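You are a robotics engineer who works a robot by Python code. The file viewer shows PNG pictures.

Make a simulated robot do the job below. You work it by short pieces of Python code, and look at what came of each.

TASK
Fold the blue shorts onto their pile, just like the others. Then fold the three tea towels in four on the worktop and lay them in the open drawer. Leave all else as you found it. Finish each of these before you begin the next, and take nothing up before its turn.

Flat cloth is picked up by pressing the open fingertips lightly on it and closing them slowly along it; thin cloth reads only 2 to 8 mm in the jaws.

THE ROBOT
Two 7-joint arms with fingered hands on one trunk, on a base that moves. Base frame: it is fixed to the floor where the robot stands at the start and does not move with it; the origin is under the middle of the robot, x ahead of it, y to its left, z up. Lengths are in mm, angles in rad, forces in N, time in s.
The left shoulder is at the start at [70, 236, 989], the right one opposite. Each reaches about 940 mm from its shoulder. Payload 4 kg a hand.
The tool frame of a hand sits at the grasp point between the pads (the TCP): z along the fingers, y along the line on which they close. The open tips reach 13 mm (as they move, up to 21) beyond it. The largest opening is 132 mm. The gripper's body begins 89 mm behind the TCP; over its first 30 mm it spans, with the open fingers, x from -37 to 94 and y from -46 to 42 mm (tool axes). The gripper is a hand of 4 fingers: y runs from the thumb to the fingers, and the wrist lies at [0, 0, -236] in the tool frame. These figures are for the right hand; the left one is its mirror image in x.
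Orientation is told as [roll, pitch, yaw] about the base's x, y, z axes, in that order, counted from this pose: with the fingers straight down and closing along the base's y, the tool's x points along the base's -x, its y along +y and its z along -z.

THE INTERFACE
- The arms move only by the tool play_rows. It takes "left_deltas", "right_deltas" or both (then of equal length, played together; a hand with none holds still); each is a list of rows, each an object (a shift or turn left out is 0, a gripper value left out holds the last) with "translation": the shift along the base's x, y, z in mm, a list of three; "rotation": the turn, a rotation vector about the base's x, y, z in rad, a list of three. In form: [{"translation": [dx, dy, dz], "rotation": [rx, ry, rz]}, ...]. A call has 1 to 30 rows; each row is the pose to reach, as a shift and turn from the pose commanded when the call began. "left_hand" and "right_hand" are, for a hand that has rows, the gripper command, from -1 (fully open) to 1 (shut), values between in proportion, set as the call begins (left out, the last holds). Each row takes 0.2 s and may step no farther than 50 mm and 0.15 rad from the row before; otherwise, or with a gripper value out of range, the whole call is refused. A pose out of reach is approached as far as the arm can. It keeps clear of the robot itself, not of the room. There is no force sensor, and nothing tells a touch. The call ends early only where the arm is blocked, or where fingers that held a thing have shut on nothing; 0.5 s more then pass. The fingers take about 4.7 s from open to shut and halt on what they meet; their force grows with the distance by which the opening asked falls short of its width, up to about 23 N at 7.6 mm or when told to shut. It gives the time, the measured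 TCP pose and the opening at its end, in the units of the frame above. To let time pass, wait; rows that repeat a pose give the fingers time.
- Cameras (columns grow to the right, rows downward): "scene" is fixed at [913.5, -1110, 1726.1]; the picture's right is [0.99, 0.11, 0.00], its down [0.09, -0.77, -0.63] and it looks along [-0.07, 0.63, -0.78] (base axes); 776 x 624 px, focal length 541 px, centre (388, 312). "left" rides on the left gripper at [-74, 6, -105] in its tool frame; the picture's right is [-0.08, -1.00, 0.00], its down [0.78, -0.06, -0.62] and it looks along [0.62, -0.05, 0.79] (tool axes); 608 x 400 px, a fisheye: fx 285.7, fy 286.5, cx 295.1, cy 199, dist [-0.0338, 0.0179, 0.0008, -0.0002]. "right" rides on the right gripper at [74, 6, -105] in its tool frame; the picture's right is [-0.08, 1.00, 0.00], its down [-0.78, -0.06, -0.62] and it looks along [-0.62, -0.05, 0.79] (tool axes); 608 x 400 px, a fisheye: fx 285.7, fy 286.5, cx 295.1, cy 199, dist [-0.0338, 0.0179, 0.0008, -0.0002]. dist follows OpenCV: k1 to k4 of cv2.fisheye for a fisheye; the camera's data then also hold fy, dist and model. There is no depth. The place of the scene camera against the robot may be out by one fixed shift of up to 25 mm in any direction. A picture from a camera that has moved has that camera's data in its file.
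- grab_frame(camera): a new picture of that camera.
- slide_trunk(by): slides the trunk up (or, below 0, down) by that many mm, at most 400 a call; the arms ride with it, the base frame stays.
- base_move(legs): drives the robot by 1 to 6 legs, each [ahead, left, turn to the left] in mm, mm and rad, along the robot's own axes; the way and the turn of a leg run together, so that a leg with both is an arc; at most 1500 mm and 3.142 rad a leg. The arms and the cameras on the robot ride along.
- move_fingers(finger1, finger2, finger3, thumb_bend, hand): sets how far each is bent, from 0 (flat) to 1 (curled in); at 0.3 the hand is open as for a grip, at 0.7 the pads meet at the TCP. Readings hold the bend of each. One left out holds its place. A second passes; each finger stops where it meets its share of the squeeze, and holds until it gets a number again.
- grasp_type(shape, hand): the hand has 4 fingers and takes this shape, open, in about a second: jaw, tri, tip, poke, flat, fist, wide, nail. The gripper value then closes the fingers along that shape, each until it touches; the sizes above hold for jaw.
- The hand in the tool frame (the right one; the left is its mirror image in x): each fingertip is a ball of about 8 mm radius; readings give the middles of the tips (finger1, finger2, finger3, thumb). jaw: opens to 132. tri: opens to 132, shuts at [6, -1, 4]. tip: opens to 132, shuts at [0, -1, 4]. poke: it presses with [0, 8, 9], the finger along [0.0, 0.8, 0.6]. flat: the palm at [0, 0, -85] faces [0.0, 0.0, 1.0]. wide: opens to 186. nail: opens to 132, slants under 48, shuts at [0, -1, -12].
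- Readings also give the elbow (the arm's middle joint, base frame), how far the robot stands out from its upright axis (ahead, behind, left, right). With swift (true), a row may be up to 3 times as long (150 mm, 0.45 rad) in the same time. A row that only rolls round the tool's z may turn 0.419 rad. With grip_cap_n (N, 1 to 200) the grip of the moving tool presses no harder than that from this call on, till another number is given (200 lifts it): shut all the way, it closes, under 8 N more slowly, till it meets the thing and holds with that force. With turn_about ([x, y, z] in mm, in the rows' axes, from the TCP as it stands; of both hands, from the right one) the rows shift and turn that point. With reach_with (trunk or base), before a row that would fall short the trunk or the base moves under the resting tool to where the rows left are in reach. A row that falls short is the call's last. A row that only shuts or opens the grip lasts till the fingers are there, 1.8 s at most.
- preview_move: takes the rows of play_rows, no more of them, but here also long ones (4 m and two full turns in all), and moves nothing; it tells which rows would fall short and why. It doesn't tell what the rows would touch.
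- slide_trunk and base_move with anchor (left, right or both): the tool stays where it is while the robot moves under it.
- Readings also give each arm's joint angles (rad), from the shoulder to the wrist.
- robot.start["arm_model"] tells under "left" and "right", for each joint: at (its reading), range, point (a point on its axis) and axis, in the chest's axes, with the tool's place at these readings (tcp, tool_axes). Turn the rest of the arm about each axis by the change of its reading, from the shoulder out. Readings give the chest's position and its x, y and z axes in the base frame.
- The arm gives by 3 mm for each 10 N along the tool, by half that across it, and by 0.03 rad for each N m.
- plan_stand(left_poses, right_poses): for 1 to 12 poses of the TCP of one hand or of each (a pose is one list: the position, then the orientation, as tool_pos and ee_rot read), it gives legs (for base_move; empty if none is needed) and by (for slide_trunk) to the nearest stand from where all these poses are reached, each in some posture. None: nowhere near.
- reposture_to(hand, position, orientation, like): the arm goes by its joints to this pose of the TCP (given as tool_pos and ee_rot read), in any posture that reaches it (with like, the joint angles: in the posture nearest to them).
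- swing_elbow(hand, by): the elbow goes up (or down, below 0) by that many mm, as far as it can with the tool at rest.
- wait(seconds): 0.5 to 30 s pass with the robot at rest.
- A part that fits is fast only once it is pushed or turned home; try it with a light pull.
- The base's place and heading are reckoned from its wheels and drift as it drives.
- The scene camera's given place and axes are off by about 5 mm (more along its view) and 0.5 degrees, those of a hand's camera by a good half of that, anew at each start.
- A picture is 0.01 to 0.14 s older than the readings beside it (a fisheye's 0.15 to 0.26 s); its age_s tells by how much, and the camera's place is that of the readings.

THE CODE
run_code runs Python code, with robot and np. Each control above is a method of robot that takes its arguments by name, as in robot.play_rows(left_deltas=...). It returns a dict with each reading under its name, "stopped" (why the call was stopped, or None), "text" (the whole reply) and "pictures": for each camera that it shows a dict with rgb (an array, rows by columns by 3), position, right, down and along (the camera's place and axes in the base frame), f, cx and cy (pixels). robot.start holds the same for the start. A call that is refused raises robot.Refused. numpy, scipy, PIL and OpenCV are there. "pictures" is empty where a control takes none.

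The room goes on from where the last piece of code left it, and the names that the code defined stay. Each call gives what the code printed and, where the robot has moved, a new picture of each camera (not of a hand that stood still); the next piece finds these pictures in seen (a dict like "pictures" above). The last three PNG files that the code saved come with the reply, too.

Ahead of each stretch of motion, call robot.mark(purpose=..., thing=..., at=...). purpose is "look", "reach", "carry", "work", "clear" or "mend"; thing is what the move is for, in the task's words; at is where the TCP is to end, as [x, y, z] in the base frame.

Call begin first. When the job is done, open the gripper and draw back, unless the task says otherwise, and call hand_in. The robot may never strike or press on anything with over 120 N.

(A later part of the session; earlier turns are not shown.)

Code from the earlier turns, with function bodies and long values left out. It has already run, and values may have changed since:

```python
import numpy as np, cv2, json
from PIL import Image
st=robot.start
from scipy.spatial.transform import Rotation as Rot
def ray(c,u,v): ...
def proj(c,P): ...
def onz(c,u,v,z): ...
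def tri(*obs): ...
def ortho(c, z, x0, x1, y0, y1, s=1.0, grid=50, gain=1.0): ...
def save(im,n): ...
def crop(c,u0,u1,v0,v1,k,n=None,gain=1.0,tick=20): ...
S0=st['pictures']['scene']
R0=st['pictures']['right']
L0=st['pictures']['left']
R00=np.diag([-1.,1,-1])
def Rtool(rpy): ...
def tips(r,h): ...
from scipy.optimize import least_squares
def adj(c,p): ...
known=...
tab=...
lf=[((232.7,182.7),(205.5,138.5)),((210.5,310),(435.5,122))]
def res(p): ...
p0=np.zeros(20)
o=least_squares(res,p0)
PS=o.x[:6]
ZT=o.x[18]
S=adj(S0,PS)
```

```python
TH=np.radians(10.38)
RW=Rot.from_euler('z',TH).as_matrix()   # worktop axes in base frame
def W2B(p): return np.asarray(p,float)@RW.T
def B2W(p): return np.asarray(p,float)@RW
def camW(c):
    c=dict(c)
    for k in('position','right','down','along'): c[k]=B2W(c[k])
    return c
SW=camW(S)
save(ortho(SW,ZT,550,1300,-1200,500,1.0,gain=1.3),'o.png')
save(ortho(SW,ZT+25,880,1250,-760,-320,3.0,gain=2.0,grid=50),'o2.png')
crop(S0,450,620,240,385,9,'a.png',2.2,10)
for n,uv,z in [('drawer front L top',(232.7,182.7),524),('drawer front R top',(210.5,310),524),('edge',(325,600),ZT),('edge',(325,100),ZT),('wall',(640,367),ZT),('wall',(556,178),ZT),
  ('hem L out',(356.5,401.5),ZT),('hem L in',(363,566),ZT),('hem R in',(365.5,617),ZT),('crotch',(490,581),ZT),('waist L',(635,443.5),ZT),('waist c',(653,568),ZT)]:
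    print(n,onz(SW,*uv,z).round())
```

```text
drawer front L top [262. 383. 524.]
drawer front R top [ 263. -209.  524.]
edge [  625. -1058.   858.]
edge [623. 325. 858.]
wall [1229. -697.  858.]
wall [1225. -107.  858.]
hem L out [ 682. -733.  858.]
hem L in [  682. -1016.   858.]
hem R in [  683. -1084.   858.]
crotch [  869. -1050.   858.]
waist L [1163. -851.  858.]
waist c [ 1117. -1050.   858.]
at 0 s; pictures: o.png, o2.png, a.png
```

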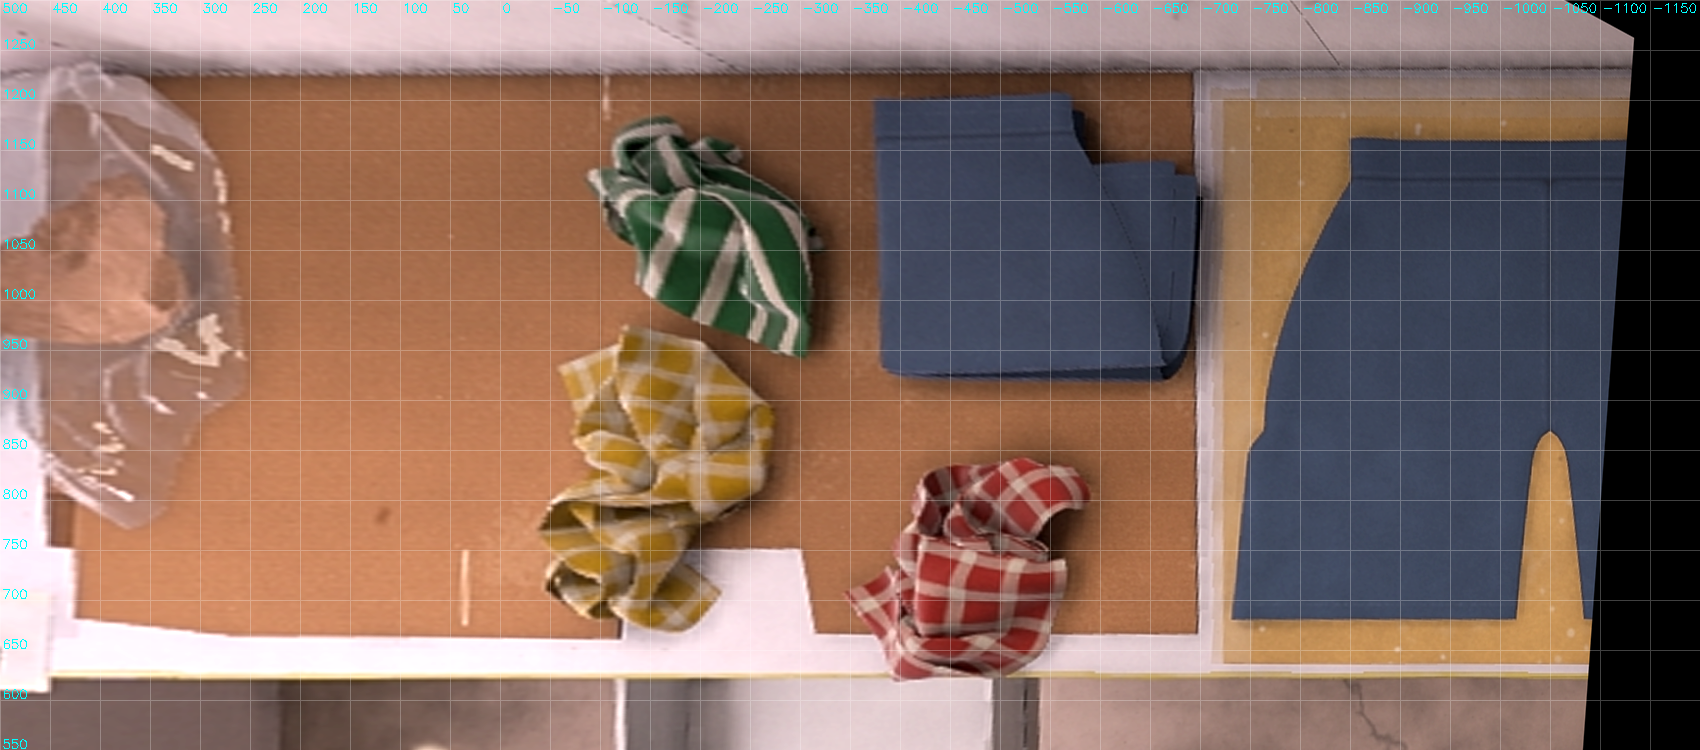

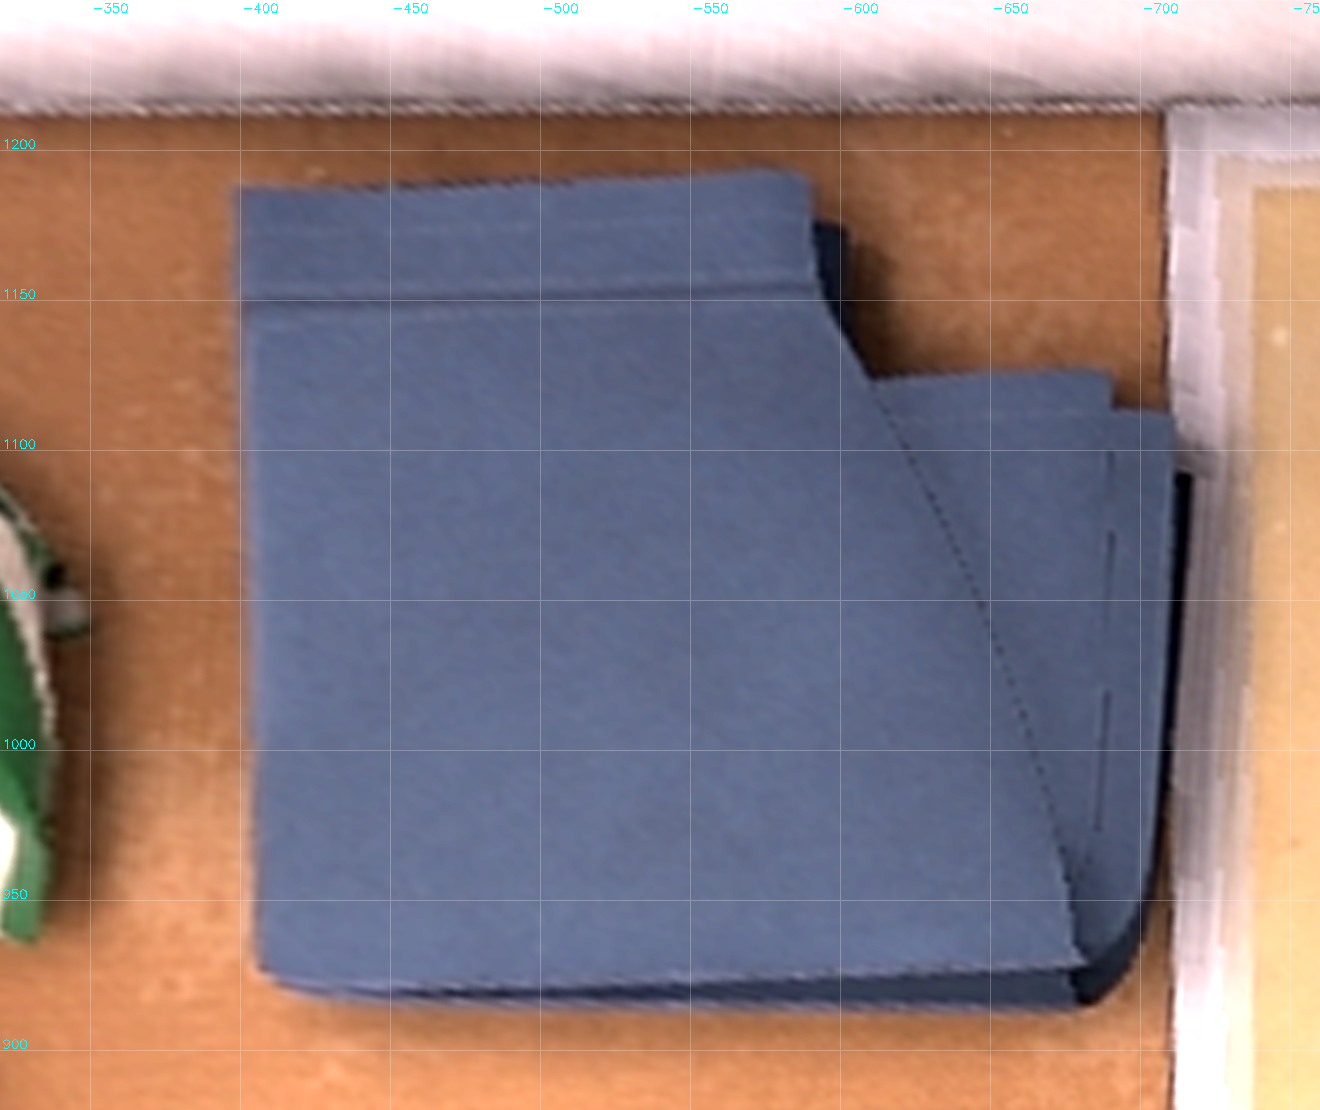

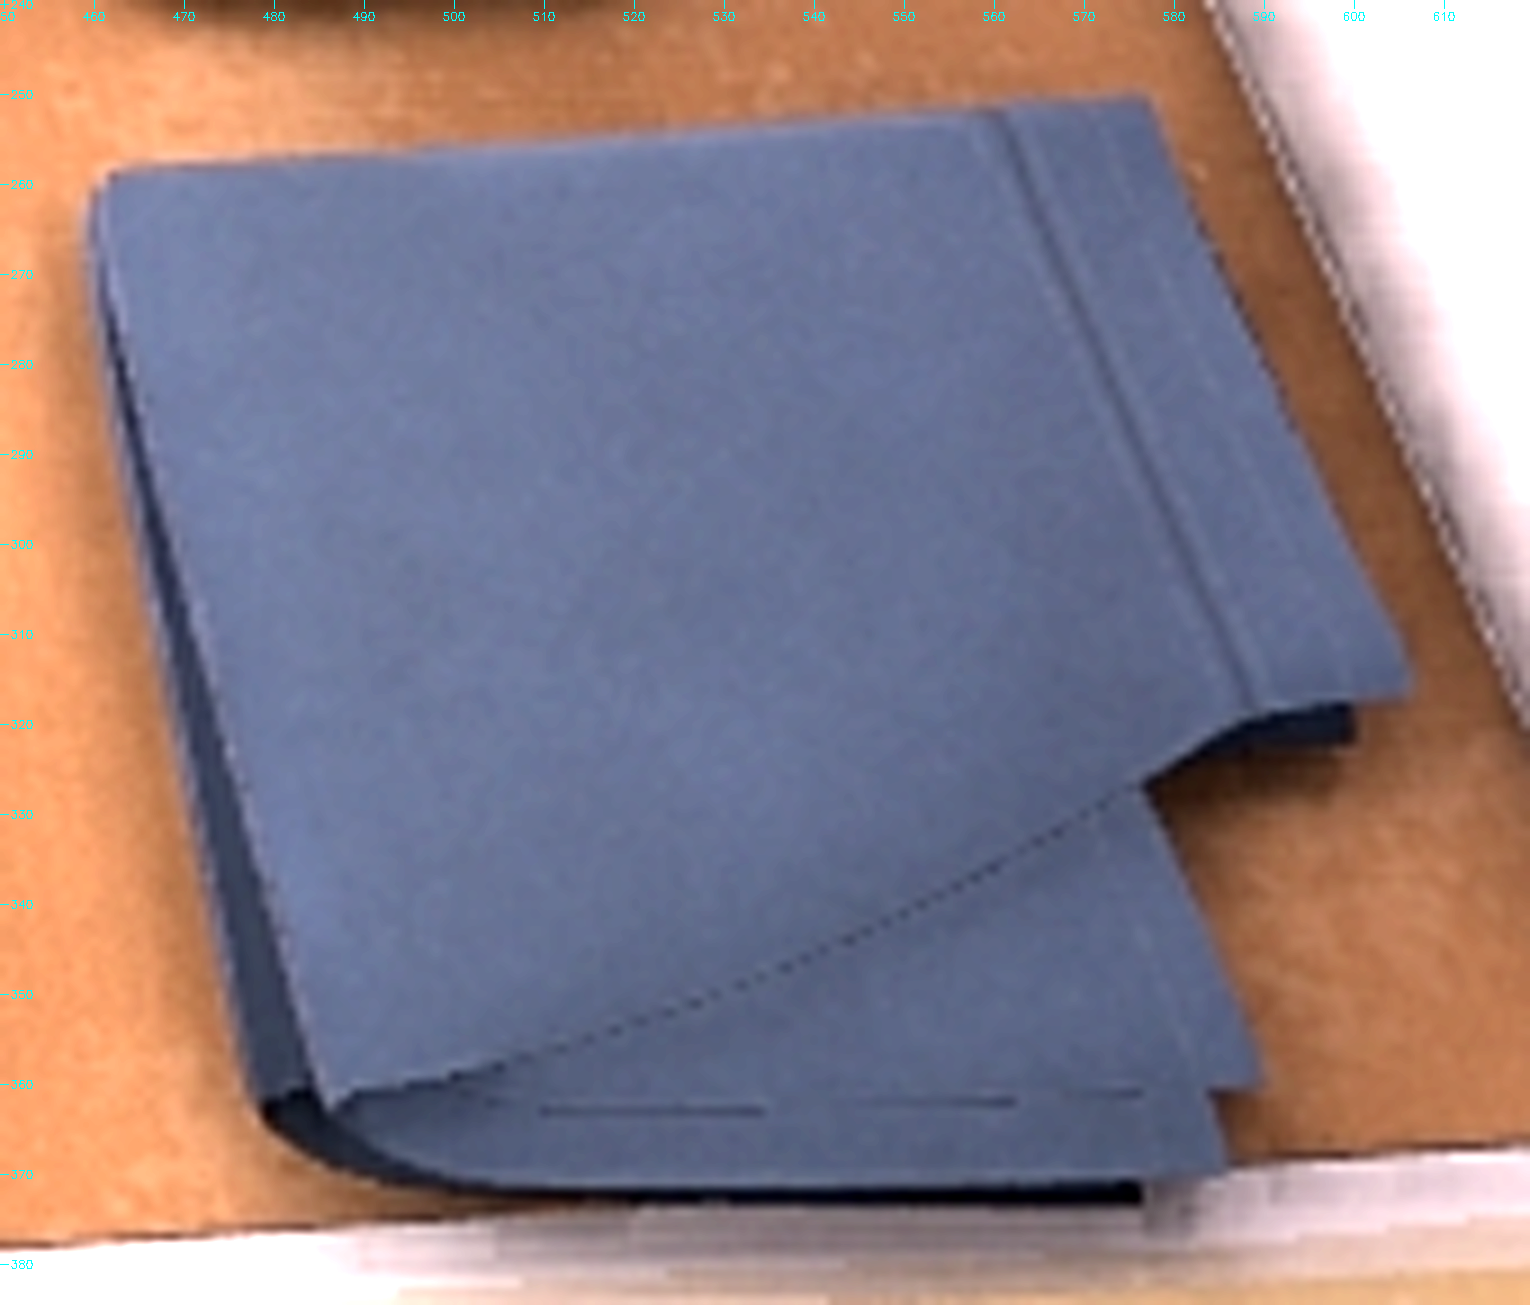

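```python
AM=st['arm_model']
def rodr(a,t):
    K=np.array([[0,-a[2],a[1]],[a[2],0,-a[0]],[-a[1],a[0],0]]);return np.eye(3)+np.sin(t)*K+(1-np.cos(t))*K@K
ARM={}
for h in('left','right'):
    m=AM[h];ax=np.array(m['axis']);ax/=np.linalg.norm(ax,axis=1)[:,None]
    ARM[h]=dict(at=np.array(m['at']),rng=np.array(m['range']),pt=np.array(m['point']),ax=ax,tcp=np.array(m['tcp']),R=np.array(m['tool_axes']).T)
def fk(h,q):
    m=ARM[h];R=np.eye(3);t=np.zeros(3);P=[];A=[]
    for i in range(7):
        P.append(R@m['pt'][i]+t);A.append(R@m['ax'][i])
        Ri=rodr(m['ax'][i],q[i]-m['at'][i]);t=t+R@(m['pt'][i]-Ri@m['pt'][i]);R=R@Ri
    return R@m['tcp']+t,R@m['R'],np.array(P),np.array(A)
def ik(h,p,R,q0,it=80,marg=0.03):
    m=ARM[h];q=np.array(q0,float);lo=m['rng'][:,0]+marg;hi=m['rng'][:,1]-marg
    for _ in range(it):
        x,Rx,P,A=fk(h,q)
        e=np.r_[(p-x)/300,Rot.from_matrix(R@Rx.T).as_rotvec()]
        if np.linalg.norm(e)<1e-3: break
        J=np.r_[np.cross(A,x-P).T/300,A.T];w=np.ones(7)
        for _2 in range(3):
            Jw=J*w;dq=Jw.T@np.linalg.solve(Jw@Jw.T+2e-3*np.eye(6),e)
            bad=((q<=lo+1e-6)&(dq<0))|((q>=hi-1e-6)&(dq>0))
            if not bad.any():break
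            w[bad]=0
        dq*=min(1,0.3/max(np.abs(dq).max(),1e-9));q=np.clip(q+dq,lo,hi)
    return q,np.linalg.norm(e)*300
print(robot.preview_move(left_deltas=[{'translation':[300,0,-150]}],right_deltas=[{'translation':[330,0,-150]}])['text'])
crop(S0,70,270,250,430,6,'a.png',1.8,10)
crop(L0,250,430,100,220,6,'b.png',1.8,10)
crop(R0,0,140,250,380,8,'c.png',1.5,10)
```

```text
left hand would fall short: row 1 (row 1: joint 3, 5 at its end (1 is at the shoulder); short by 103.0 mm and 0.0 rad; another posture of the arm reaches the last pose; with reach_with the robot looks for a place from which the rows are in reach)
right hand would fall short: row 1 (row 1: joint 3, 5 at its end (1 is at the shoulder); short by 131.0 mm and 0.0 rad; another posture of the arm reaches the last pose; with reach_with the robot looks for a place from which the rows are in reach)
left fingertips at the last pose, as now bent (base frame): [[757.0, 287.0, 902.0], [734.0, 287.0, 902.0], [711.0, 287.0, 902.0], [734.0, 137.0, 903.0]]
right fingertips at the last pose, as now bent (base frame): [[743.0, -133.0, 891.0], [766.0, -133.0, 891.0], [789.0, -133.0, 891.0], [766.0, -282.0, 892.0]]
at 0 s; pictures: scene, a.png, b.png, c.png
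```

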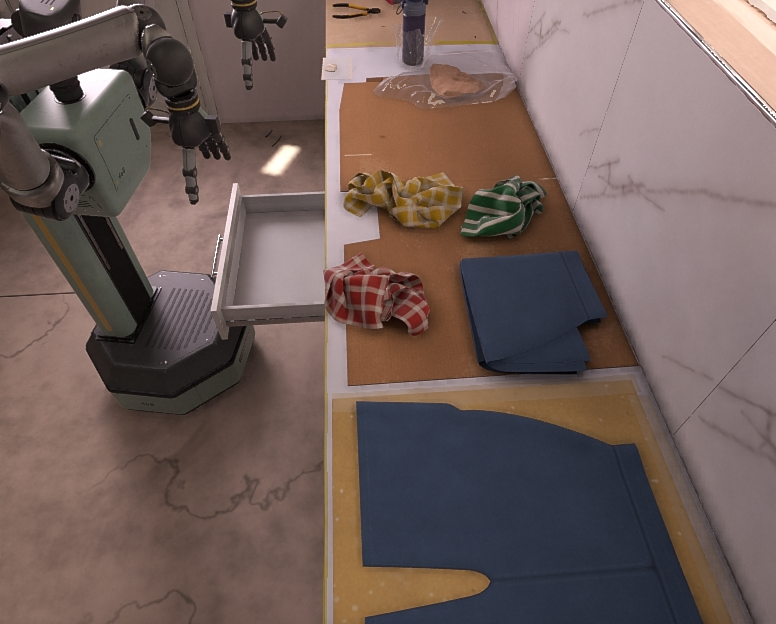

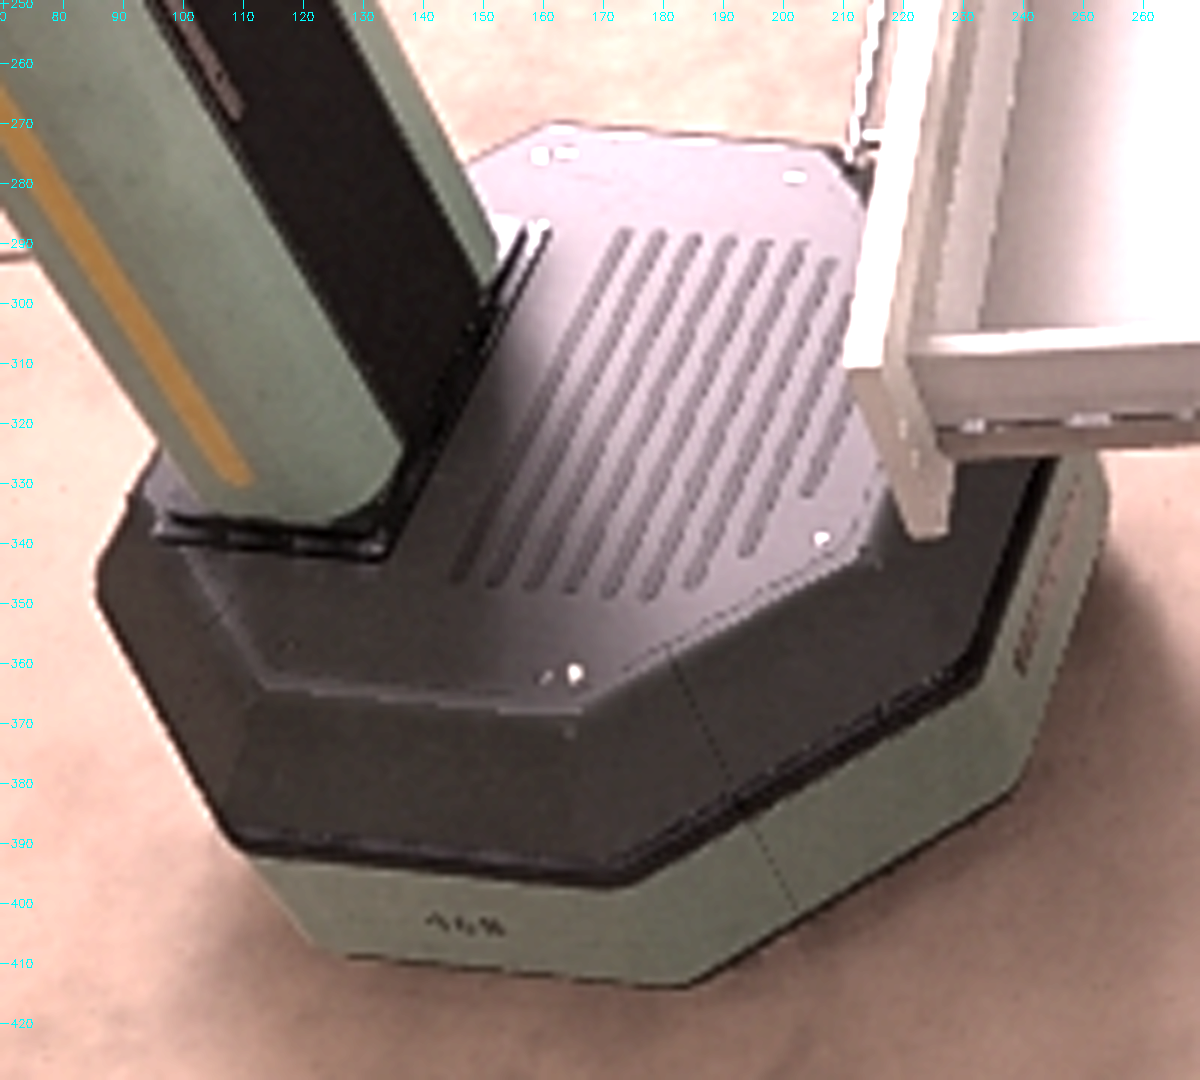

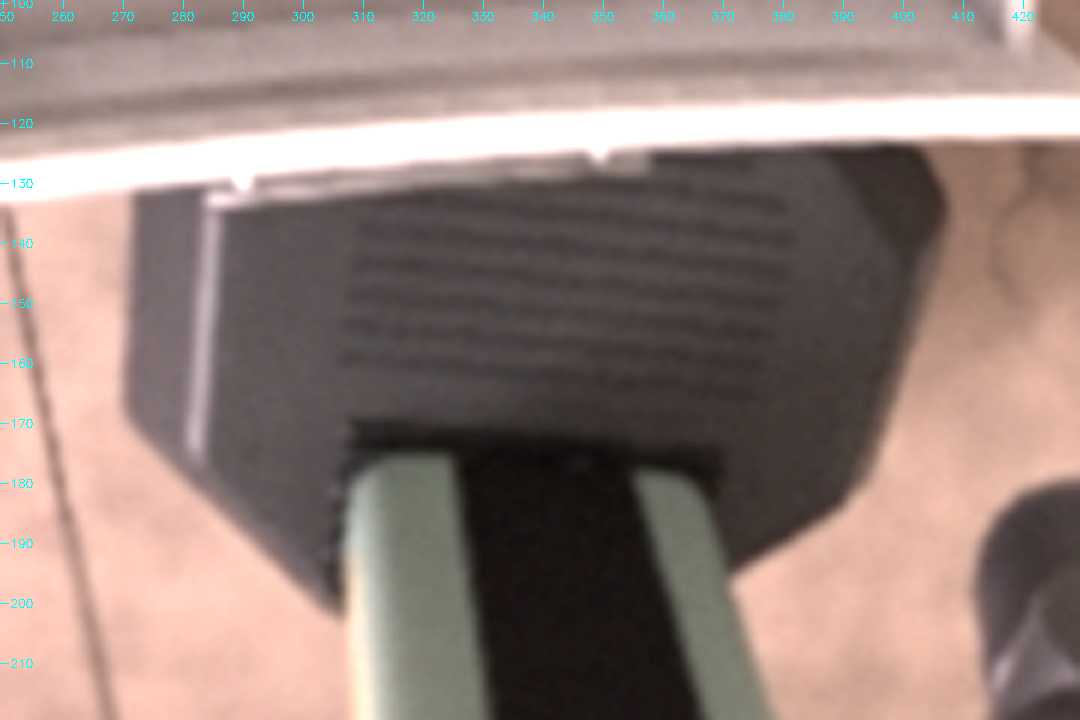

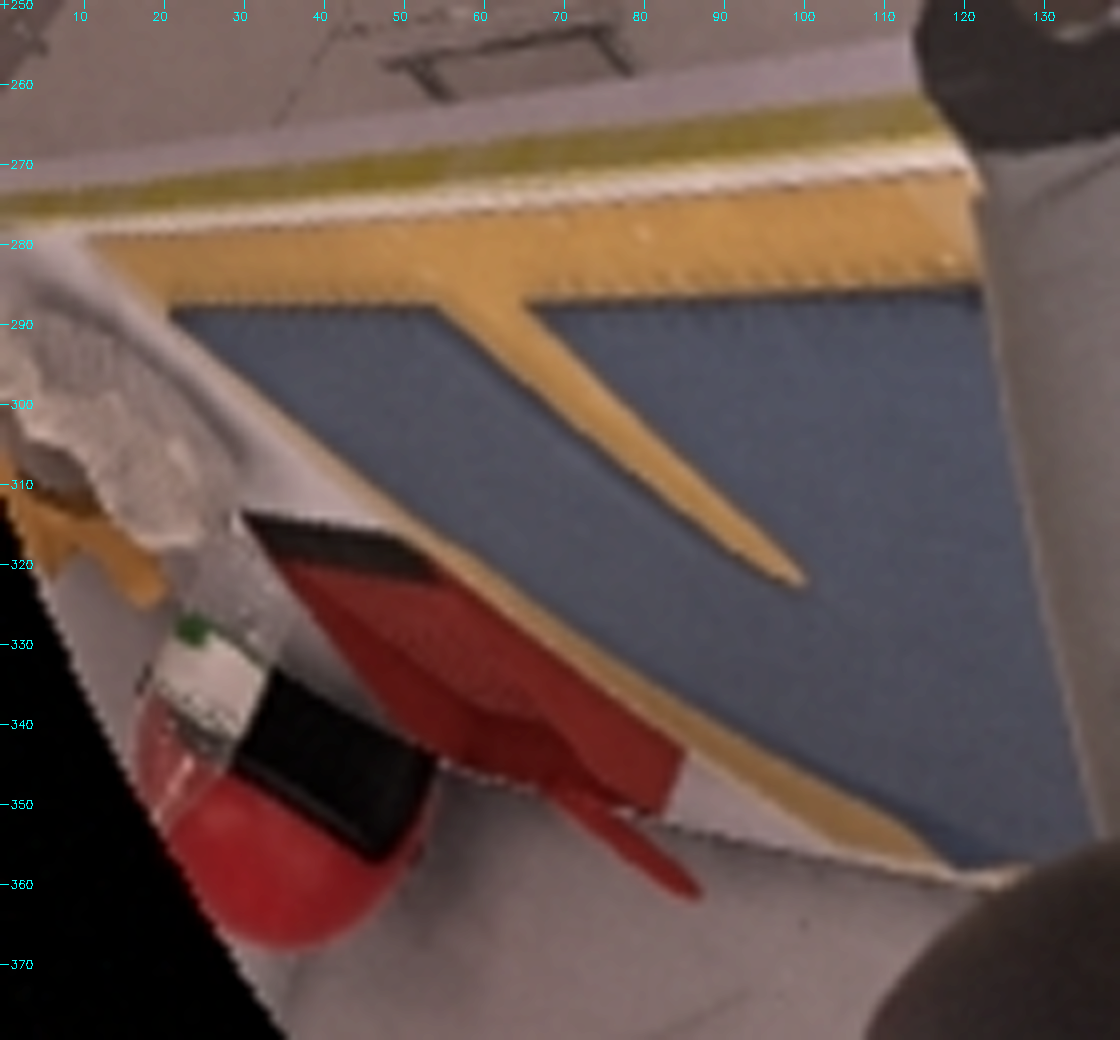

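```python
for uv in [(123,408),(184,414),(238,382),(254,335)]: print(onz(S,*uv,15).round())
rng=np.random.default_rng(0)
def RT(yaw=0,tilt=0,roll=0):
    # yaw about vertical; tilt: fingers lean to +x (of the yawed frame), about closing axis
    return Rot.from_euler('z',yaw,degrees=True).as_matrix()@Rot.from_euler('x',roll,degrees=True).as_matrix()@Rot.from_euler('y',-tilt,degrees=True).as_matrix()@R00
def sols(h,p,R,n=30):
    out=[];m=ARM[h]
    for _ in range(n):
        q,e=ik(h,np.array(p,float),R,rng.uniform(m['rng'][:,0],m['rng'][:,1]))
        if e<2: out.append(q)
    return out
for p,R in [([650,200,-250],RT()),([450,200,-250],RT()),([800,200,-250],RT(0,30)),([450,-100,-250],RT()),([450,200,-400],RT()),([650,200,-400],RT())]:
    ss=sols('left',p,R,25);print(p)
    for q in sorted(ss,key=lambda q:q[0]): print('  ',q.round(2),fk('left',q)[2][3].round())
```

```text
[-134. -241.   15.]
[  92. -241.   15.]
[245. -91.  15.]
[246. 128.  15.]
[650, 200, -250]
   [ 1.85  0.35 -1.96  1.09 -1.44  0.37 -2.43] [393. 328.  83.]
   [ 1.85  0.35 -1.96  1.09 -1.44  0.37 -2.43] [393. 328.  83.]
   [ 1.85  0.35 -1.96  1.09 -1.44  0.37 -2.43] [393. 328.  83.]
   [ 1.85  0.35 -1.96  1.09 -1.44  0.37 -2.43] [393. 328.  83.]
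   [ 2.07 -0.37  2.46  1.24  1.05  0.66 -0.83] [369. 128. 139.]
   [ 2.08 -0.36  2.49  1.24  1.02  0.67 -0.85] [368. 130. 142.]
   [ 2.09 -0.35  2.52  1.25  0.99  0.69 -0.87] [367. 132. 145.]
   [ 2.1  -0.35  2.53  1.26  0.98  0.69 -0.87] [367. 133. 147.]
[450, 200, -250]
   [-0.82  2.54  0.8   2.13 -1.01  0.36 -1.75] [301. 415. 187.]
   [ 2.06  0.74 -1.98  2.11 -1.33  0.27 -1.81] [318. 448. 119.]
[800, 200, -250]
   [ 0.88 -0.02 -0.06  1.21 -0.05 -1.57  1.68] [ 356.  226. -196.]
   [ 0.88 -0.04 -0.1   1.2   0.23 -1.57  1.44] [ 356.  219. -195.]
   [ 0.89 -0.04 -0.1   1.19  0.29 -1.56  1.4 ] [ 357.  217. -194.]
   [ 0.92 -0.07 -0.13  1.15  0.61 -1.55  1.11] [ 362.  207. -185.]
   [ 0.92 -0.08 -0.13  1.14  0.65 -1.54  1.07] [ 363.  205. -183.]
   [ 0.94  0.03  0.    1.12 -0.72 -1.53  2.28] [ 367.  246. -178.]
   [ 0.94 -0.09 -0.13  1.11  0.77 -1.53  0.95] [ 366.  199. -177.]
   [ 0.96 -0.11 -0.12  1.08  0.89 -1.5   0.84] [ 369.  193. -170.]
   [ 0.97 -0.12 -0.11  1.07  0.9  -1.5   0.82] [ 369.  191. -169.]
   [ 1.    0.07 -0.03  1.04 -0.98 -1.48  2.54] [ 376.  259. -161.]
   [ 1.01  0.08 -0.04  1.03 -1.01 -1.47  2.58] [ 377.  261. -158.]
   [ 1.04 -0.2   0.01  0.97  1.17 -1.38  0.5 ] [ 378.  167. -143.]
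   [ 1.09  0.16 -0.2   0.94 -1.22 -1.32  2.87] [ 388.  283. -130.]
   [ 1.1   0.17 -0.22  0.93 -1.24 -1.3   2.9 ] [ 388.  286. -127.]
   [ 1.14 -0.31  0.28  0.89  1.3  -1.15  0.23] [ 383.  138. -112.]
   [ 1.18 -0.35  0.41  0.88  1.32 -1.04  0.14] [384. 128. -99.]
   [ 1.19 -0.36  0.44  0.88  1.32 -1.01  0.12] [384. 126. -96.]
   [ 1.71  0.39 -1.79  1.01 -1.07 -0.11 -2.51] [398. 339.  39.]
   [ 1.88  0.32 -2.22  1.09 -0.84  0.12 -2.26] [394. 321.  87.]
   [ 2.   -0.36  2.53  1.15  0.6   0.26 -0.98] [380. 131. 115.]
[450, -100, -250]
   [ 1.84 -0.07 -1.69  1.54 -1.44  0.28 -1.53] [400. 180.  89.]
   [ 2.07 -0.11 -1.95  1.61 -1.11  0.47 -1.4 ] [374. 168. 153.]
   [ 2.17 -0.15 -2.07  1.65 -0.93  0.55 -1.32] [356. 156. 180.]
   [ 2.42 -0.3  -2.37  1.7  -0.4   0.68 -1.05] [299. 111. 229.]
[450, 200, -400]
   [ 1.48  0.76 -1.74  1.97 -1.38 -0.15 -1.94] [339. 452. -30.]
   [ 1.62  0.73 -1.93  1.98 -1.26 -0.09 -1.91] [346. 446.   4.]
   [ 1.63  0.73 -1.95  1.98 -1.24 -0.09 -1.91] [346. 445.   7.]
[650, 200, -400]
   [ 0.65 -0.04 -0.04  1.27 -0.01 -1.92  1.64] [ 303.  221. -257.]
   [ 0.65 -0.05 -0.02  1.27 -0.08 -1.92  1.69] [ 303.  218. -257.]
   [ 0.65 -0.02 -0.1   1.27  0.14 -1.92  1.53] [ 304.  226. -256.]
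   [ 1.43  0.35 -1.6   0.91 -1.44 -0.06 -2.58] [401. 326. -46.]
   [ 1.44  0.35 -1.62  0.92 -1.43 -0.04 -2.58] [401. 326. -44.]
   [ 1.77 -0.37  2.42  1.14  0.91  0.48 -0.85] [397. 129.  45.]
   [ 1.81 -0.34  2.52  1.17  0.81  0.52 -0.92] [397. 136.  55.]
   [ 1.81 -0.34  2.53  1.17  0.8   0.53 -0.93] [397. 137.  56.]
   [ 1.81  0.21 -2.53  1.18 -0.78  0.54 -2.07] [407. 291.  59.]
   [ 1.82 -0.34  2.54  1.17  0.8   0.53 -0.93] [397. 137.  57.]
at 0 s; pictures: none, as the robot has not moved
```

```python
LW=camW(L0)
for n,uv in [('bin',(565,195)),('leg',(484,253)),('leg2',(505,249)),('leg3',(545,240)),('wall',(540,245)),('wall2',(603,150))]: print(n,onz(LW,*uv,0).round())
o_,d_=ray(SW,221,339);print('drawer front bottom',(o_+d_*(-209-o_[1])/d_[1]).round())
print('base top',tri((S,133,342),(L0,369,175)))
def segd(a,b,c,d):
    t=np.linspace(0,1,12)[:,None];P=a+(b-a)*t;Q=c+(d-c)*t
    return np.sqrt(((P[:,None]-Q[None])**2).sum(-1).min())
def caps(h,q):
    x,R,P,A=fk(h,q);sg=1 if h=='right' else -1
    return [(P[1],P[3],65),(P[3],P[4],55),(P[4],P[5],50),(P[5],x-R[:,2]*100,48),(x-R[:,2]*100,x,30),(x+R@np.array([74*sg,6,-105]),x+R@np.array([0,0,-105]),25)]
def clear(ql,qr):
    return min(segd(a,b,c,d)-r-s for a,b,r in caps('left',ql) for c,d,s in caps('right',qr))
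def toC(stand,p,R):
    X,Y,ph,zc=stand;Rz=Rot.from_euler('z',ph,degrees=True).as_matrix()
    return (np.array(p,float)-[X,Y,zc])@Rz,Rz.T@R
QL0=np.array([1.6,0.5,-1.8,1.4,-1.2,0,-2.0]);QR0=np.array([1.6,0.5,-1.8,1.4,-1.2,0,1.1])
def check(stand,PL,PR,verb=False,ql=None,qr=None):
    ql=QL0 if ql is None else ql;qr=QR0 if qr is None else qr;worst=0;cl=999
    for (pl,Rl),(pr,Rr) in zip(PL,PR):
        ql,el=ik('left',*toC(stand,pl,Rl),ql);qr,er=ik('right',*toC(stand,pr,Rr),qr)
        c=clear(ql,qr);worst=max(worst,el,er);cl=min(cl,c)
        if verb: print(ql.round(2),round(el),qr.round(2),round(er),round(c))
    return round(worst),round(cl)
def foldpath(tl):
    PL=[];PR=[]
    for s in np.linspace(0,1,7):
        a=np.pi*s
        PL.append(([1140,-1050+175*np.cos(a),878+110*np.sin(a)],RT(0,tl+10*s,0)))
        PR.append(([705,-1050+285*np.cos(a),878+180*np.sin(a)],RT(0,0,0)))
    return PL,PR
for ph in(-15,-25,-35):
  for Yc in(-900,-970,-1040):
    print(ph,Yc,[(zc,check((345,Yc,ph,zc),*foldpath(28))) for zc in(1200,1280,1360)])
```

```text
bin [ -533. -1829.    -0.]
leg [-1023. -1151.     0.]
leg2 [-1027. -1375.     0.]
leg3 [-1029. -1885.     0.]
wall [-1084. -1850.     0.]
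wall2 [ -134. -2135.     0.]
drawer front bottom [ 259. -209.  383.]
base top (array([ -61.8, -110.8,  248.2]), [0.8, 0.8])
-15 -900 [(1200, (78, 4)), (1280, (87, -1)), (1360, (136, -3))]
-15 -970 [(1200, (69, 28)), (1280, (67, 30)), (1360, (62, 33))]
-15 -1040 [(1200, (119, 32)), (1280, (115, 36)), (1360, (116, 33))]
-25 -900 [(1200, (62, 44)), (1280, (60, 46)), (1360, (64, 53))]
-25 -970 [(1200, (111, 49)), (1280, (106, 52)), (1360, (101, 50))]
-25 -1040 [(1200, (162, 59)), (1280, (156, 71)), (1360, (108, 74))]
-35 -900 [(1200, (103, 69)), (1280, (97, 68)), (1360, (84, 66))]
-35 -970 [(1200, (152, 66)), (1280, (140, 78)), (1360, (146, 83))]
-35 -1040 [(1200, (205, 50)), (1280, (143, 43)), (1360, (125, 63))]
at 0 s; pictures: none, as the robot has not moved
```

```python
def foldpath2(tl,rl,yl,yr,tr,rr):
    PL=[];PR=[]
    for s in np.linspace(0,1,7):
        a=np.pi*s
        PL.append(([1140,-1050+175*np.cos(a),878+110*np.sin(a)],RT(yl,tl+8*s,rl*s)))
        PR.append(([705,-1050+285*np.cos(a),878+180*np.sin(a)],RT(yr,tr*(1-s),rr*s)))
    return PL,PR
check((345,-900,-20,1280),*foldpath2(28,-20,0,0,0,0),verb=True)
print()
check((345,-950,-15,1300),*foldpath2(28,-20,0,90,25,0),verb=True)
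print()
check((345,-950,-15,1300),*foldpath2(28,-20,0,45,20,0),verb=True)
```

```text
[ 1.54  0.54 -1.94  1.18 -0.94 -0.29 -2.15] 0 [ 1.33 -0.37 -1.67  1.46 -1.44 -0.22  1.47] 41 47
[ 1.61  0.56 -1.89  1.25 -0.99 -0.29 -2.1 ] 0 [ 1.66 -0.37 -1.63  1.58 -1.44  0.08  1.61] 15 29
[ 1.65  0.46 -1.84  1.2  -1.03 -0.28 -2.04] 0 [ 1.86 -0.12 -1.6   1.84 -1.43  0.26  1.63] 0 96
[ 1.63  0.26 -1.81  1.01 -1.02 -0.26 -2.  ] 0 [ 1.92  0.29 -1.63  2.08 -1.44  0.31  1.45] 0 163
[ 1.57 -0.01 -1.82  0.66 -0.94 -0.21 -2.04] 0 [ 1.92  0.65 -1.78  2.11 -1.43  0.24  1.1 ] 0 188
[ 1.43 -0.37 -2.54  0.15 -0.66  0.33 -1.63] 5 [ 1.83  0.85 -1.91  1.98 -1.37  0.1   0.77] 0 179
[ 1.33 -0.36 -2.54  0.15 -0.55  0.23 -1.56] 27 [ 1.67  0.87 -2.    1.84 -1.21 -0.03  0.6 ] 0 202

[ 1.5   0.5  -1.95  1.11 -0.87 -0.26 -2.25] 0 [ 1.45 -0.26 -1.91  1.58 -0.82 -0.1  -0.04] 0 106
[ 1.57  0.53 -1.9   1.21 -0.92 -0.27 -2.2 ] 0 [ 1.64 -0.18 -1.75  1.75 -1.01 -0.    0.1 ] 0 98
[ 1.61  0.44 -1.85  1.18 -0.97 -0.27 -2.12] 0 [ 1.78  0.07 -1.65  1.99 -1.13  0.13  0.13] 0 145
[ 1.6   0.25 -1.81  1.03 -0.96 -0.26 -2.07] 0 [ 1.86  0.43 -1.67  2.18 -1.22  0.24 -0.03] 0 183
[ 1.54  0.01 -1.82  0.73 -0.89 -0.23 -2.09] 0 [ 1.88  0.76 -1.79  2.21 -1.3   0.23 -0.37] 0 207
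[ 1.41 -0.36 -2.44  0.2  -0.65  0.25 -1.74] 0 [ 1.8   0.93 -1.94  2.1  -1.29  0.08 -0.68] 0 188
[ 1.38 -0.31 -2.54  0.36 -0.48  0.14 -1.53] 38 [ 1.65  0.91 -2.04  1.96 -1.17 -0.11 -0.81] 0 213

[ 1.5   0.5  -1.95  1.11 -0.87 -0.26 -2.25] 0 [ 1.24 -0.37 -1.73  1.54 -1.26 -0.56  0.77] 0 50
[ 1.57  0.53 -1.9   1.21 -0.92 -0.27 -2.2 ] 0 [ 1.46 -0.32 -1.59  1.72 -1.43 -0.34  0.95] 0 39
[ 1.61  0.44 -1.85  1.18 -0.97 -0.27 -2.12] 0 [ 1.69 -0.05 -1.53  2.01 -1.43 -0.08  1.02] 0 112
[ 1.6   0.25 -1.81  1.03 -0.96 -0.26 -2.07] 0 [ 1.76  0.36 -1.52  2.24 -1.44  0.08  0.86] 0 190
[ 1.54  0.01 -1.82  0.73 -0.89 -0.23 -2.09] 0 [ 1.75  0.75 -1.62  2.27 -1.44  0.1   0.48] 0 211
[ 1.41 -0.36 -2.44  0.2  -0.65  0.25 -1.74] 0 [ 1.65  0.96 -1.74  2.13 -1.4  -0.02  0.12] 0 189
[ 1.38 -0.31 -2.54  0.36 -0.48  0.14 -1.53] 38 [ 1.5   0.94 -1.84  1.95 -1.28 -0.16 -0.06] 0 213
at 0 s; pictures: none, as the robot has not moved
```

```python
def fp3(s,tl=28):
    a=np.pi*s
    return ([1140,-1050+175*np.cos(a),878+110*np.sin(a)],RT(0,tl,25*s*s)),([705,-1050+285*np.cos(a),878+180*np.sin(a)],RT(0,0,35*s*s))
for ph,Y0,Y1,zc in[(-10.4,-870,-1130,1280),(-10.4,-900,-1170,1250),(0,-920,-1200,1280)]:
    print(ph,Y0,Y1,zc)
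    for Yc,ss in[(Y0,(0,.17,.33)),(Y1,(.67,.83,1))]:
        pp=[fp3(s) for s in ss]
        check((345,Yc,ph,zc),[p[0] for p in pp],[p[1] for p in pp],True)
print(RT(0,0,30)[:,2])
```

```text
-10.4 -870 -1130 1280
[ 1.5   0.15 -1.95  0.82 -0.93 -0.17 -2.23] 0 [ 1.48 -0.3  -1.77  1.54 -1.39 -0.08  1.66] 0 -17
[ 1.58  0.1  -1.92  0.8  -1.04 -0.15 -2.21] 0 [ 1.68 -0.16 -1.65  1.78 -1.44  0.08  1.75] 0 -1
[ 1.59 -0.21 -1.98  0.37 -1.12 -0.   -2.31] 0 [ 1.79  0.19 -1.57  2.08 -1.44  0.2   1.73] 0 12
[ 1.65 -0.01 -2.01  0.69 -1.19 -0.11 -2.26] 0 [ 1.7   0.48 -1.52  2.22 -1.31  0.16  1.61] 0 142
[ 1.44 -0.37 -2.54  0.09 -1.15  0.33 -2.25] 29 [ 1.52  0.9  -1.59  2.25 -1.16  0.1   1.17] 0 145
[ 1.34 -0.37 -2.54  0.09 -1.19  0.19 -2.24] 97 [ 1.27  1.07 -1.68  2.06 -0.88  0.15  0.75] 0 214
-10.4 -900 -1170 1250
[ 1.56  0.26 -1.93  0.96 -0.97 -0.19 -2.23] 0 [ 1.52 -0.37 -1.71  1.47 -1.44 -0.04  1.66] 2 -22
[ 1.64  0.2  -1.9   0.94 -1.08 -0.16 -2.2 ] 0 [ 1.77 -0.24 -1.63  1.7  -1.42  0.18  1.77] 0 -1
[ 1.67 -0.04 -1.91  0.65 -1.17 -0.07 -2.24] 0 [ 1.86  0.11 -1.53  2.02 -1.44  0.28  1.76] 0 40
[ 1.72  0.13 -1.98  0.88 -1.22 -0.14 -2.24] 0 [ 1.75  0.35 -1.46  2.16 -1.34  0.21  1.69] 0 150
[ 1.55 -0.32 -2.42  0.24 -1.18  0.24 -2.29] 0 [ 1.55  0.79 -1.52  2.27 -1.2   0.12  1.33] 0 126
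[ 1.46 -0.37 -2.54  0.28 -1.13  0.18 -2.2 ] 31 [ 1.28  1.01 -1.61  2.14 -0.93  0.1   0.89] 0 175
0 -920 -1200 1280
[ 1.46 -0.1  -2.    0.52 -0.89 -0.02 -2.4 ] 0 [ 1.47 -0.25 -1.76  1.52 -1.4  -0.09  1.77] 0 -72
[ 1.55 -0.15 -1.97  0.51 -0.99 -0.01 -2.38] 0 [ 1.68 -0.11 -1.66  1.78 -1.43  0.08  1.89] 0 -57
[ 1.68 -0.37 -2.54  0.49 -0.82  0.44 -1.94] 8 [ 1.79  0.24 -1.57  2.13 -1.44  0.19  1.92] 0 -16
[ 1.62 -0.18 -2.05  0.49 -1.12 -0.01 -2.43] 0 [ 1.7   0.46 -1.51  2.27 -1.32  0.1   1.85] 0 95
[ 1.61 -0.37 -2.54  0.51 -0.95  0.26 -2.09] 27 [ 1.49  0.94 -1.57  2.39 -1.14 -0.02  1.43] 0 145
[ 1.54 -0.37 -2.54  0.57 -0.93  0.1  -2.09] 66 [ 1.19  1.18 -1.67  2.23 -0.79 -0.02  0.9 ] 0 203
[ 0.         0.5       -0.8660254]
at 0 s; pictures: none, as the robot has not moved
```

```python
for ph,Y0,Y1,zc in[(-25,-780,-1020,1280),(-32,-740,-980,1280),(-32,-780,-1020,1250)]:
    print(ph,Y0,Y1,zc)
    for Yc,ss in[(Y0,(0,.17,.33)),(Y1,(.67,.83,1))]:
        pp=[fp3(s,25) for s in ss]
        check((335,Yc,ph,zc),[p[0] for p in pp],[p[1] for p in pp],True)
```

```text
-25 -780 -1020 1280
[ 1.51  0.31 -1.94  0.84 -1.01 -0.16 -2.12] 0 [ 1.5  -0.31 -1.79  1.55 -1.37 -0.07  1.43] 0 18
[ 1.59  0.24 -1.92  0.8  -1.12 -0.12 -2.11] 0 [ 1.68 -0.17 -1.65  1.75 -1.44  0.09  1.48] 0 31
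[ 1.59 -0.16 -2.32  0.25 -1.12  0.34 -2.11] 0 [ 1.79  0.16 -1.59  1.95 -1.44  0.23  1.37] 0 16
[ 1.62  0.01 -2.06  0.47 -1.27 -0.   -2.23] 0 [ 1.72  0.45 -1.57  2.01 -1.31  0.27  1.17] 0 146
[ 1.6  -0.19 -2.54  0.47 -1.14  0.37 -1.95] 43 [ 1.59  0.74 -1.66  1.9  -1.2   0.3   0.77] 0 168
[ 1.51 -0.23 -2.54  0.47 -1.18  0.28 -1.93] 88 [ 1.39  0.8  -1.74  1.65 -1.03  0.41  0.44] 0 197
-32 -740 -980 1280
[ 1.52  0.41 -1.93  0.91 -1.04 -0.2  -2.04] 0 [ 1.51 -0.33 -1.8   1.54 -1.36 -0.05  1.31] 0 38
[ 1.6   0.35 -1.91  0.86 -1.14 -0.16 -2.04] 0 [ 1.68 -0.19 -1.65  1.71 -1.44  0.09  1.34] 0 51
[ 1.58 -0.03 -2.04  0.26 -1.21  0.08 -2.22] 0 [ 1.8   0.12 -1.6   1.86 -1.44  0.24  1.2 ] 0 39
[ 1.64  0.13 -2.04  0.56 -1.3  -0.04 -2.15] 0 [ 1.74  0.38 -1.6   1.88 -1.32  0.31  1.  ] 0 165
[ 1.46 -0.21 -2.54  0.11 -1.25  0.41 -2.12] 39 [ 1.61  0.6  -1.7   1.72 -1.23  0.38  0.61] 0 156
[ 1.37 -0.25 -2.54  0.11 -1.27  0.33 -2.1 ] 86 [ 1.44  0.61 -1.79  1.42 -1.1   0.52  0.3 ] 0 195
-32 -780 -1020 1250
[ 1.58  0.56 -1.92  1.09 -1.08 -0.23 -2.03] 0 [ 1.49 -0.37 -1.7   1.53 -1.44 -0.07  1.34] 13 41
[ 1.67  0.49 -1.9   1.05 -1.19 -0.19 -2.02] 0 [ 1.77 -0.29 -1.63  1.66 -1.42  0.19  1.4 ] 0 45
[ 1.69  0.24 -1.92  0.73 -1.27 -0.09 -2.09] 0 [ 1.87  0.03 -1.57  1.83 -1.44  0.31  1.27] 0 92
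[ 1.73  0.31 -2.    0.84 -1.35 -0.11 -2.09] 0 [ 1.77  0.3  -1.54  1.89 -1.35  0.35  1.1 ] 0 183
[ 1.63 -0.08 -2.54  0.44 -1.21  0.38 -2.01] 15 [ 1.64  0.56 -1.63  1.8  -1.25  0.37  0.74] 0 166
[ 1.54 -0.13 -2.54  0.44 -1.24  0.3  -1.98] 58 [ 1.45  0.62 -1.72  1.57 -1.11  0.47  0.43] 0 194
at 0 s; pictures: none, as the robot has not moved
```

```python
RWc=camW(adj(R0,o.x[6:12]))
for uv in [(330,102),(560,74),(200,142),(60,192)]: print(onz(RWc,*uv,0).round())
crop(R0,0,360,80,290,5,'a.png',1.6,10)
def fp3(s,tl=28):
    a=np.pi*s
    return ([1135,-1050+175*np.cos(a),878+110*np.sin(a)],RT(0,tl+14*min(1,2*s),20*s*s)),([705,-1050+285*np.cos(a),878+180*np.sin(a)],RT(0,0,30*s*s))
for ph,Y0,Y1,zc in[(-30,-780,-1040,1260),(-25,-800,-1080,1260)]:
    print(ph,Y0,Y1,zc)
    for Yc,ss in[(Y0,(0,.17,.33)),(Y1,(.67,.83,1))]:
        pp=[fp3(s,25) for s in ss]
        check((330,Yc,ph,zc),[p[0] for p in pp],[p[1] for p in pp],True)
```

```text
[ 741. -219.    0.]
[ 742. 1124.    0.]
[ 764. -838.    0.]
[  740. -2009.     0.]
-30 -780 -1040 1260
[ 1.56  0.49 -1.93  1.03 -1.06 -0.21 -2.05] 0 [ 1.48 -0.37 -1.72  1.49 -1.44 -0.07  1.34] 6 31
[ 1.64  0.46 -1.91  1.1  -1.13 -0.28 -1.98] 0 [ 1.75 -0.26 -1.65  1.66 -1.42  0.16  1.41] 0 49
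[ 1.68  0.28 -1.91  0.94 -1.19 -0.3  -1.96] 0 [ 1.85  0.05 -1.59  1.84 -1.44  0.29  1.29] 0 107
[ 1.72  0.46 -1.98  1.23 -1.24 -0.45 -1.9 ] 0 [ 1.77  0.26 -1.55  1.9  -1.36  0.3   1.17] 0 165
[ 1.61  0.17 -2.02  0.85 -1.22 -0.4  -1.98] 0 [ 1.63  0.54 -1.64  1.84 -1.26  0.3   0.83] 0 179
[ 1.36 -0.17 -1.87  0.1  -1.09 -0.48 -2.45] 0 [ 1.45  0.62 -1.72  1.65 -1.1   0.34  0.53] 0 189
-25 -800 -1080 1260
[ 1.55  0.38 -1.93  0.95 -1.04 -0.18 -2.11] 0 [ 1.53 -0.37 -1.76  1.51 -1.39 -0.02  1.44] 0 13
[ 1.64  0.37 -1.91  1.03 -1.11 -0.26 -2.03] 0 [ 1.73 -0.22 -1.64  1.69 -1.44  0.15  1.49] 0 41
[ 1.67  0.18 -1.92  0.87 -1.16 -0.28 -2.02] 0 [ 1.85  0.1  -1.58  1.9  -1.44  0.28  1.39] 0 95
[ 1.72  0.43 -1.97  1.24 -1.2  -0.45 -1.95] 0 [ 1.76  0.27 -1.53  1.96 -1.36  0.27  1.32] 0 163
[ 1.61  0.15 -2.01  0.89 -1.2  -0.41 -2.02] 0 [ 1.61  0.59 -1.61  1.96 -1.25  0.24  0.98] 0 180
[ 1.42 -0.14 -2.11  0.34 -1.13 -0.32 -2.23] 0 [ 1.42  0.71 -1.69  1.8  -1.07  0.26  0.66] 0 184
at 0 s; pictures: a.png
```

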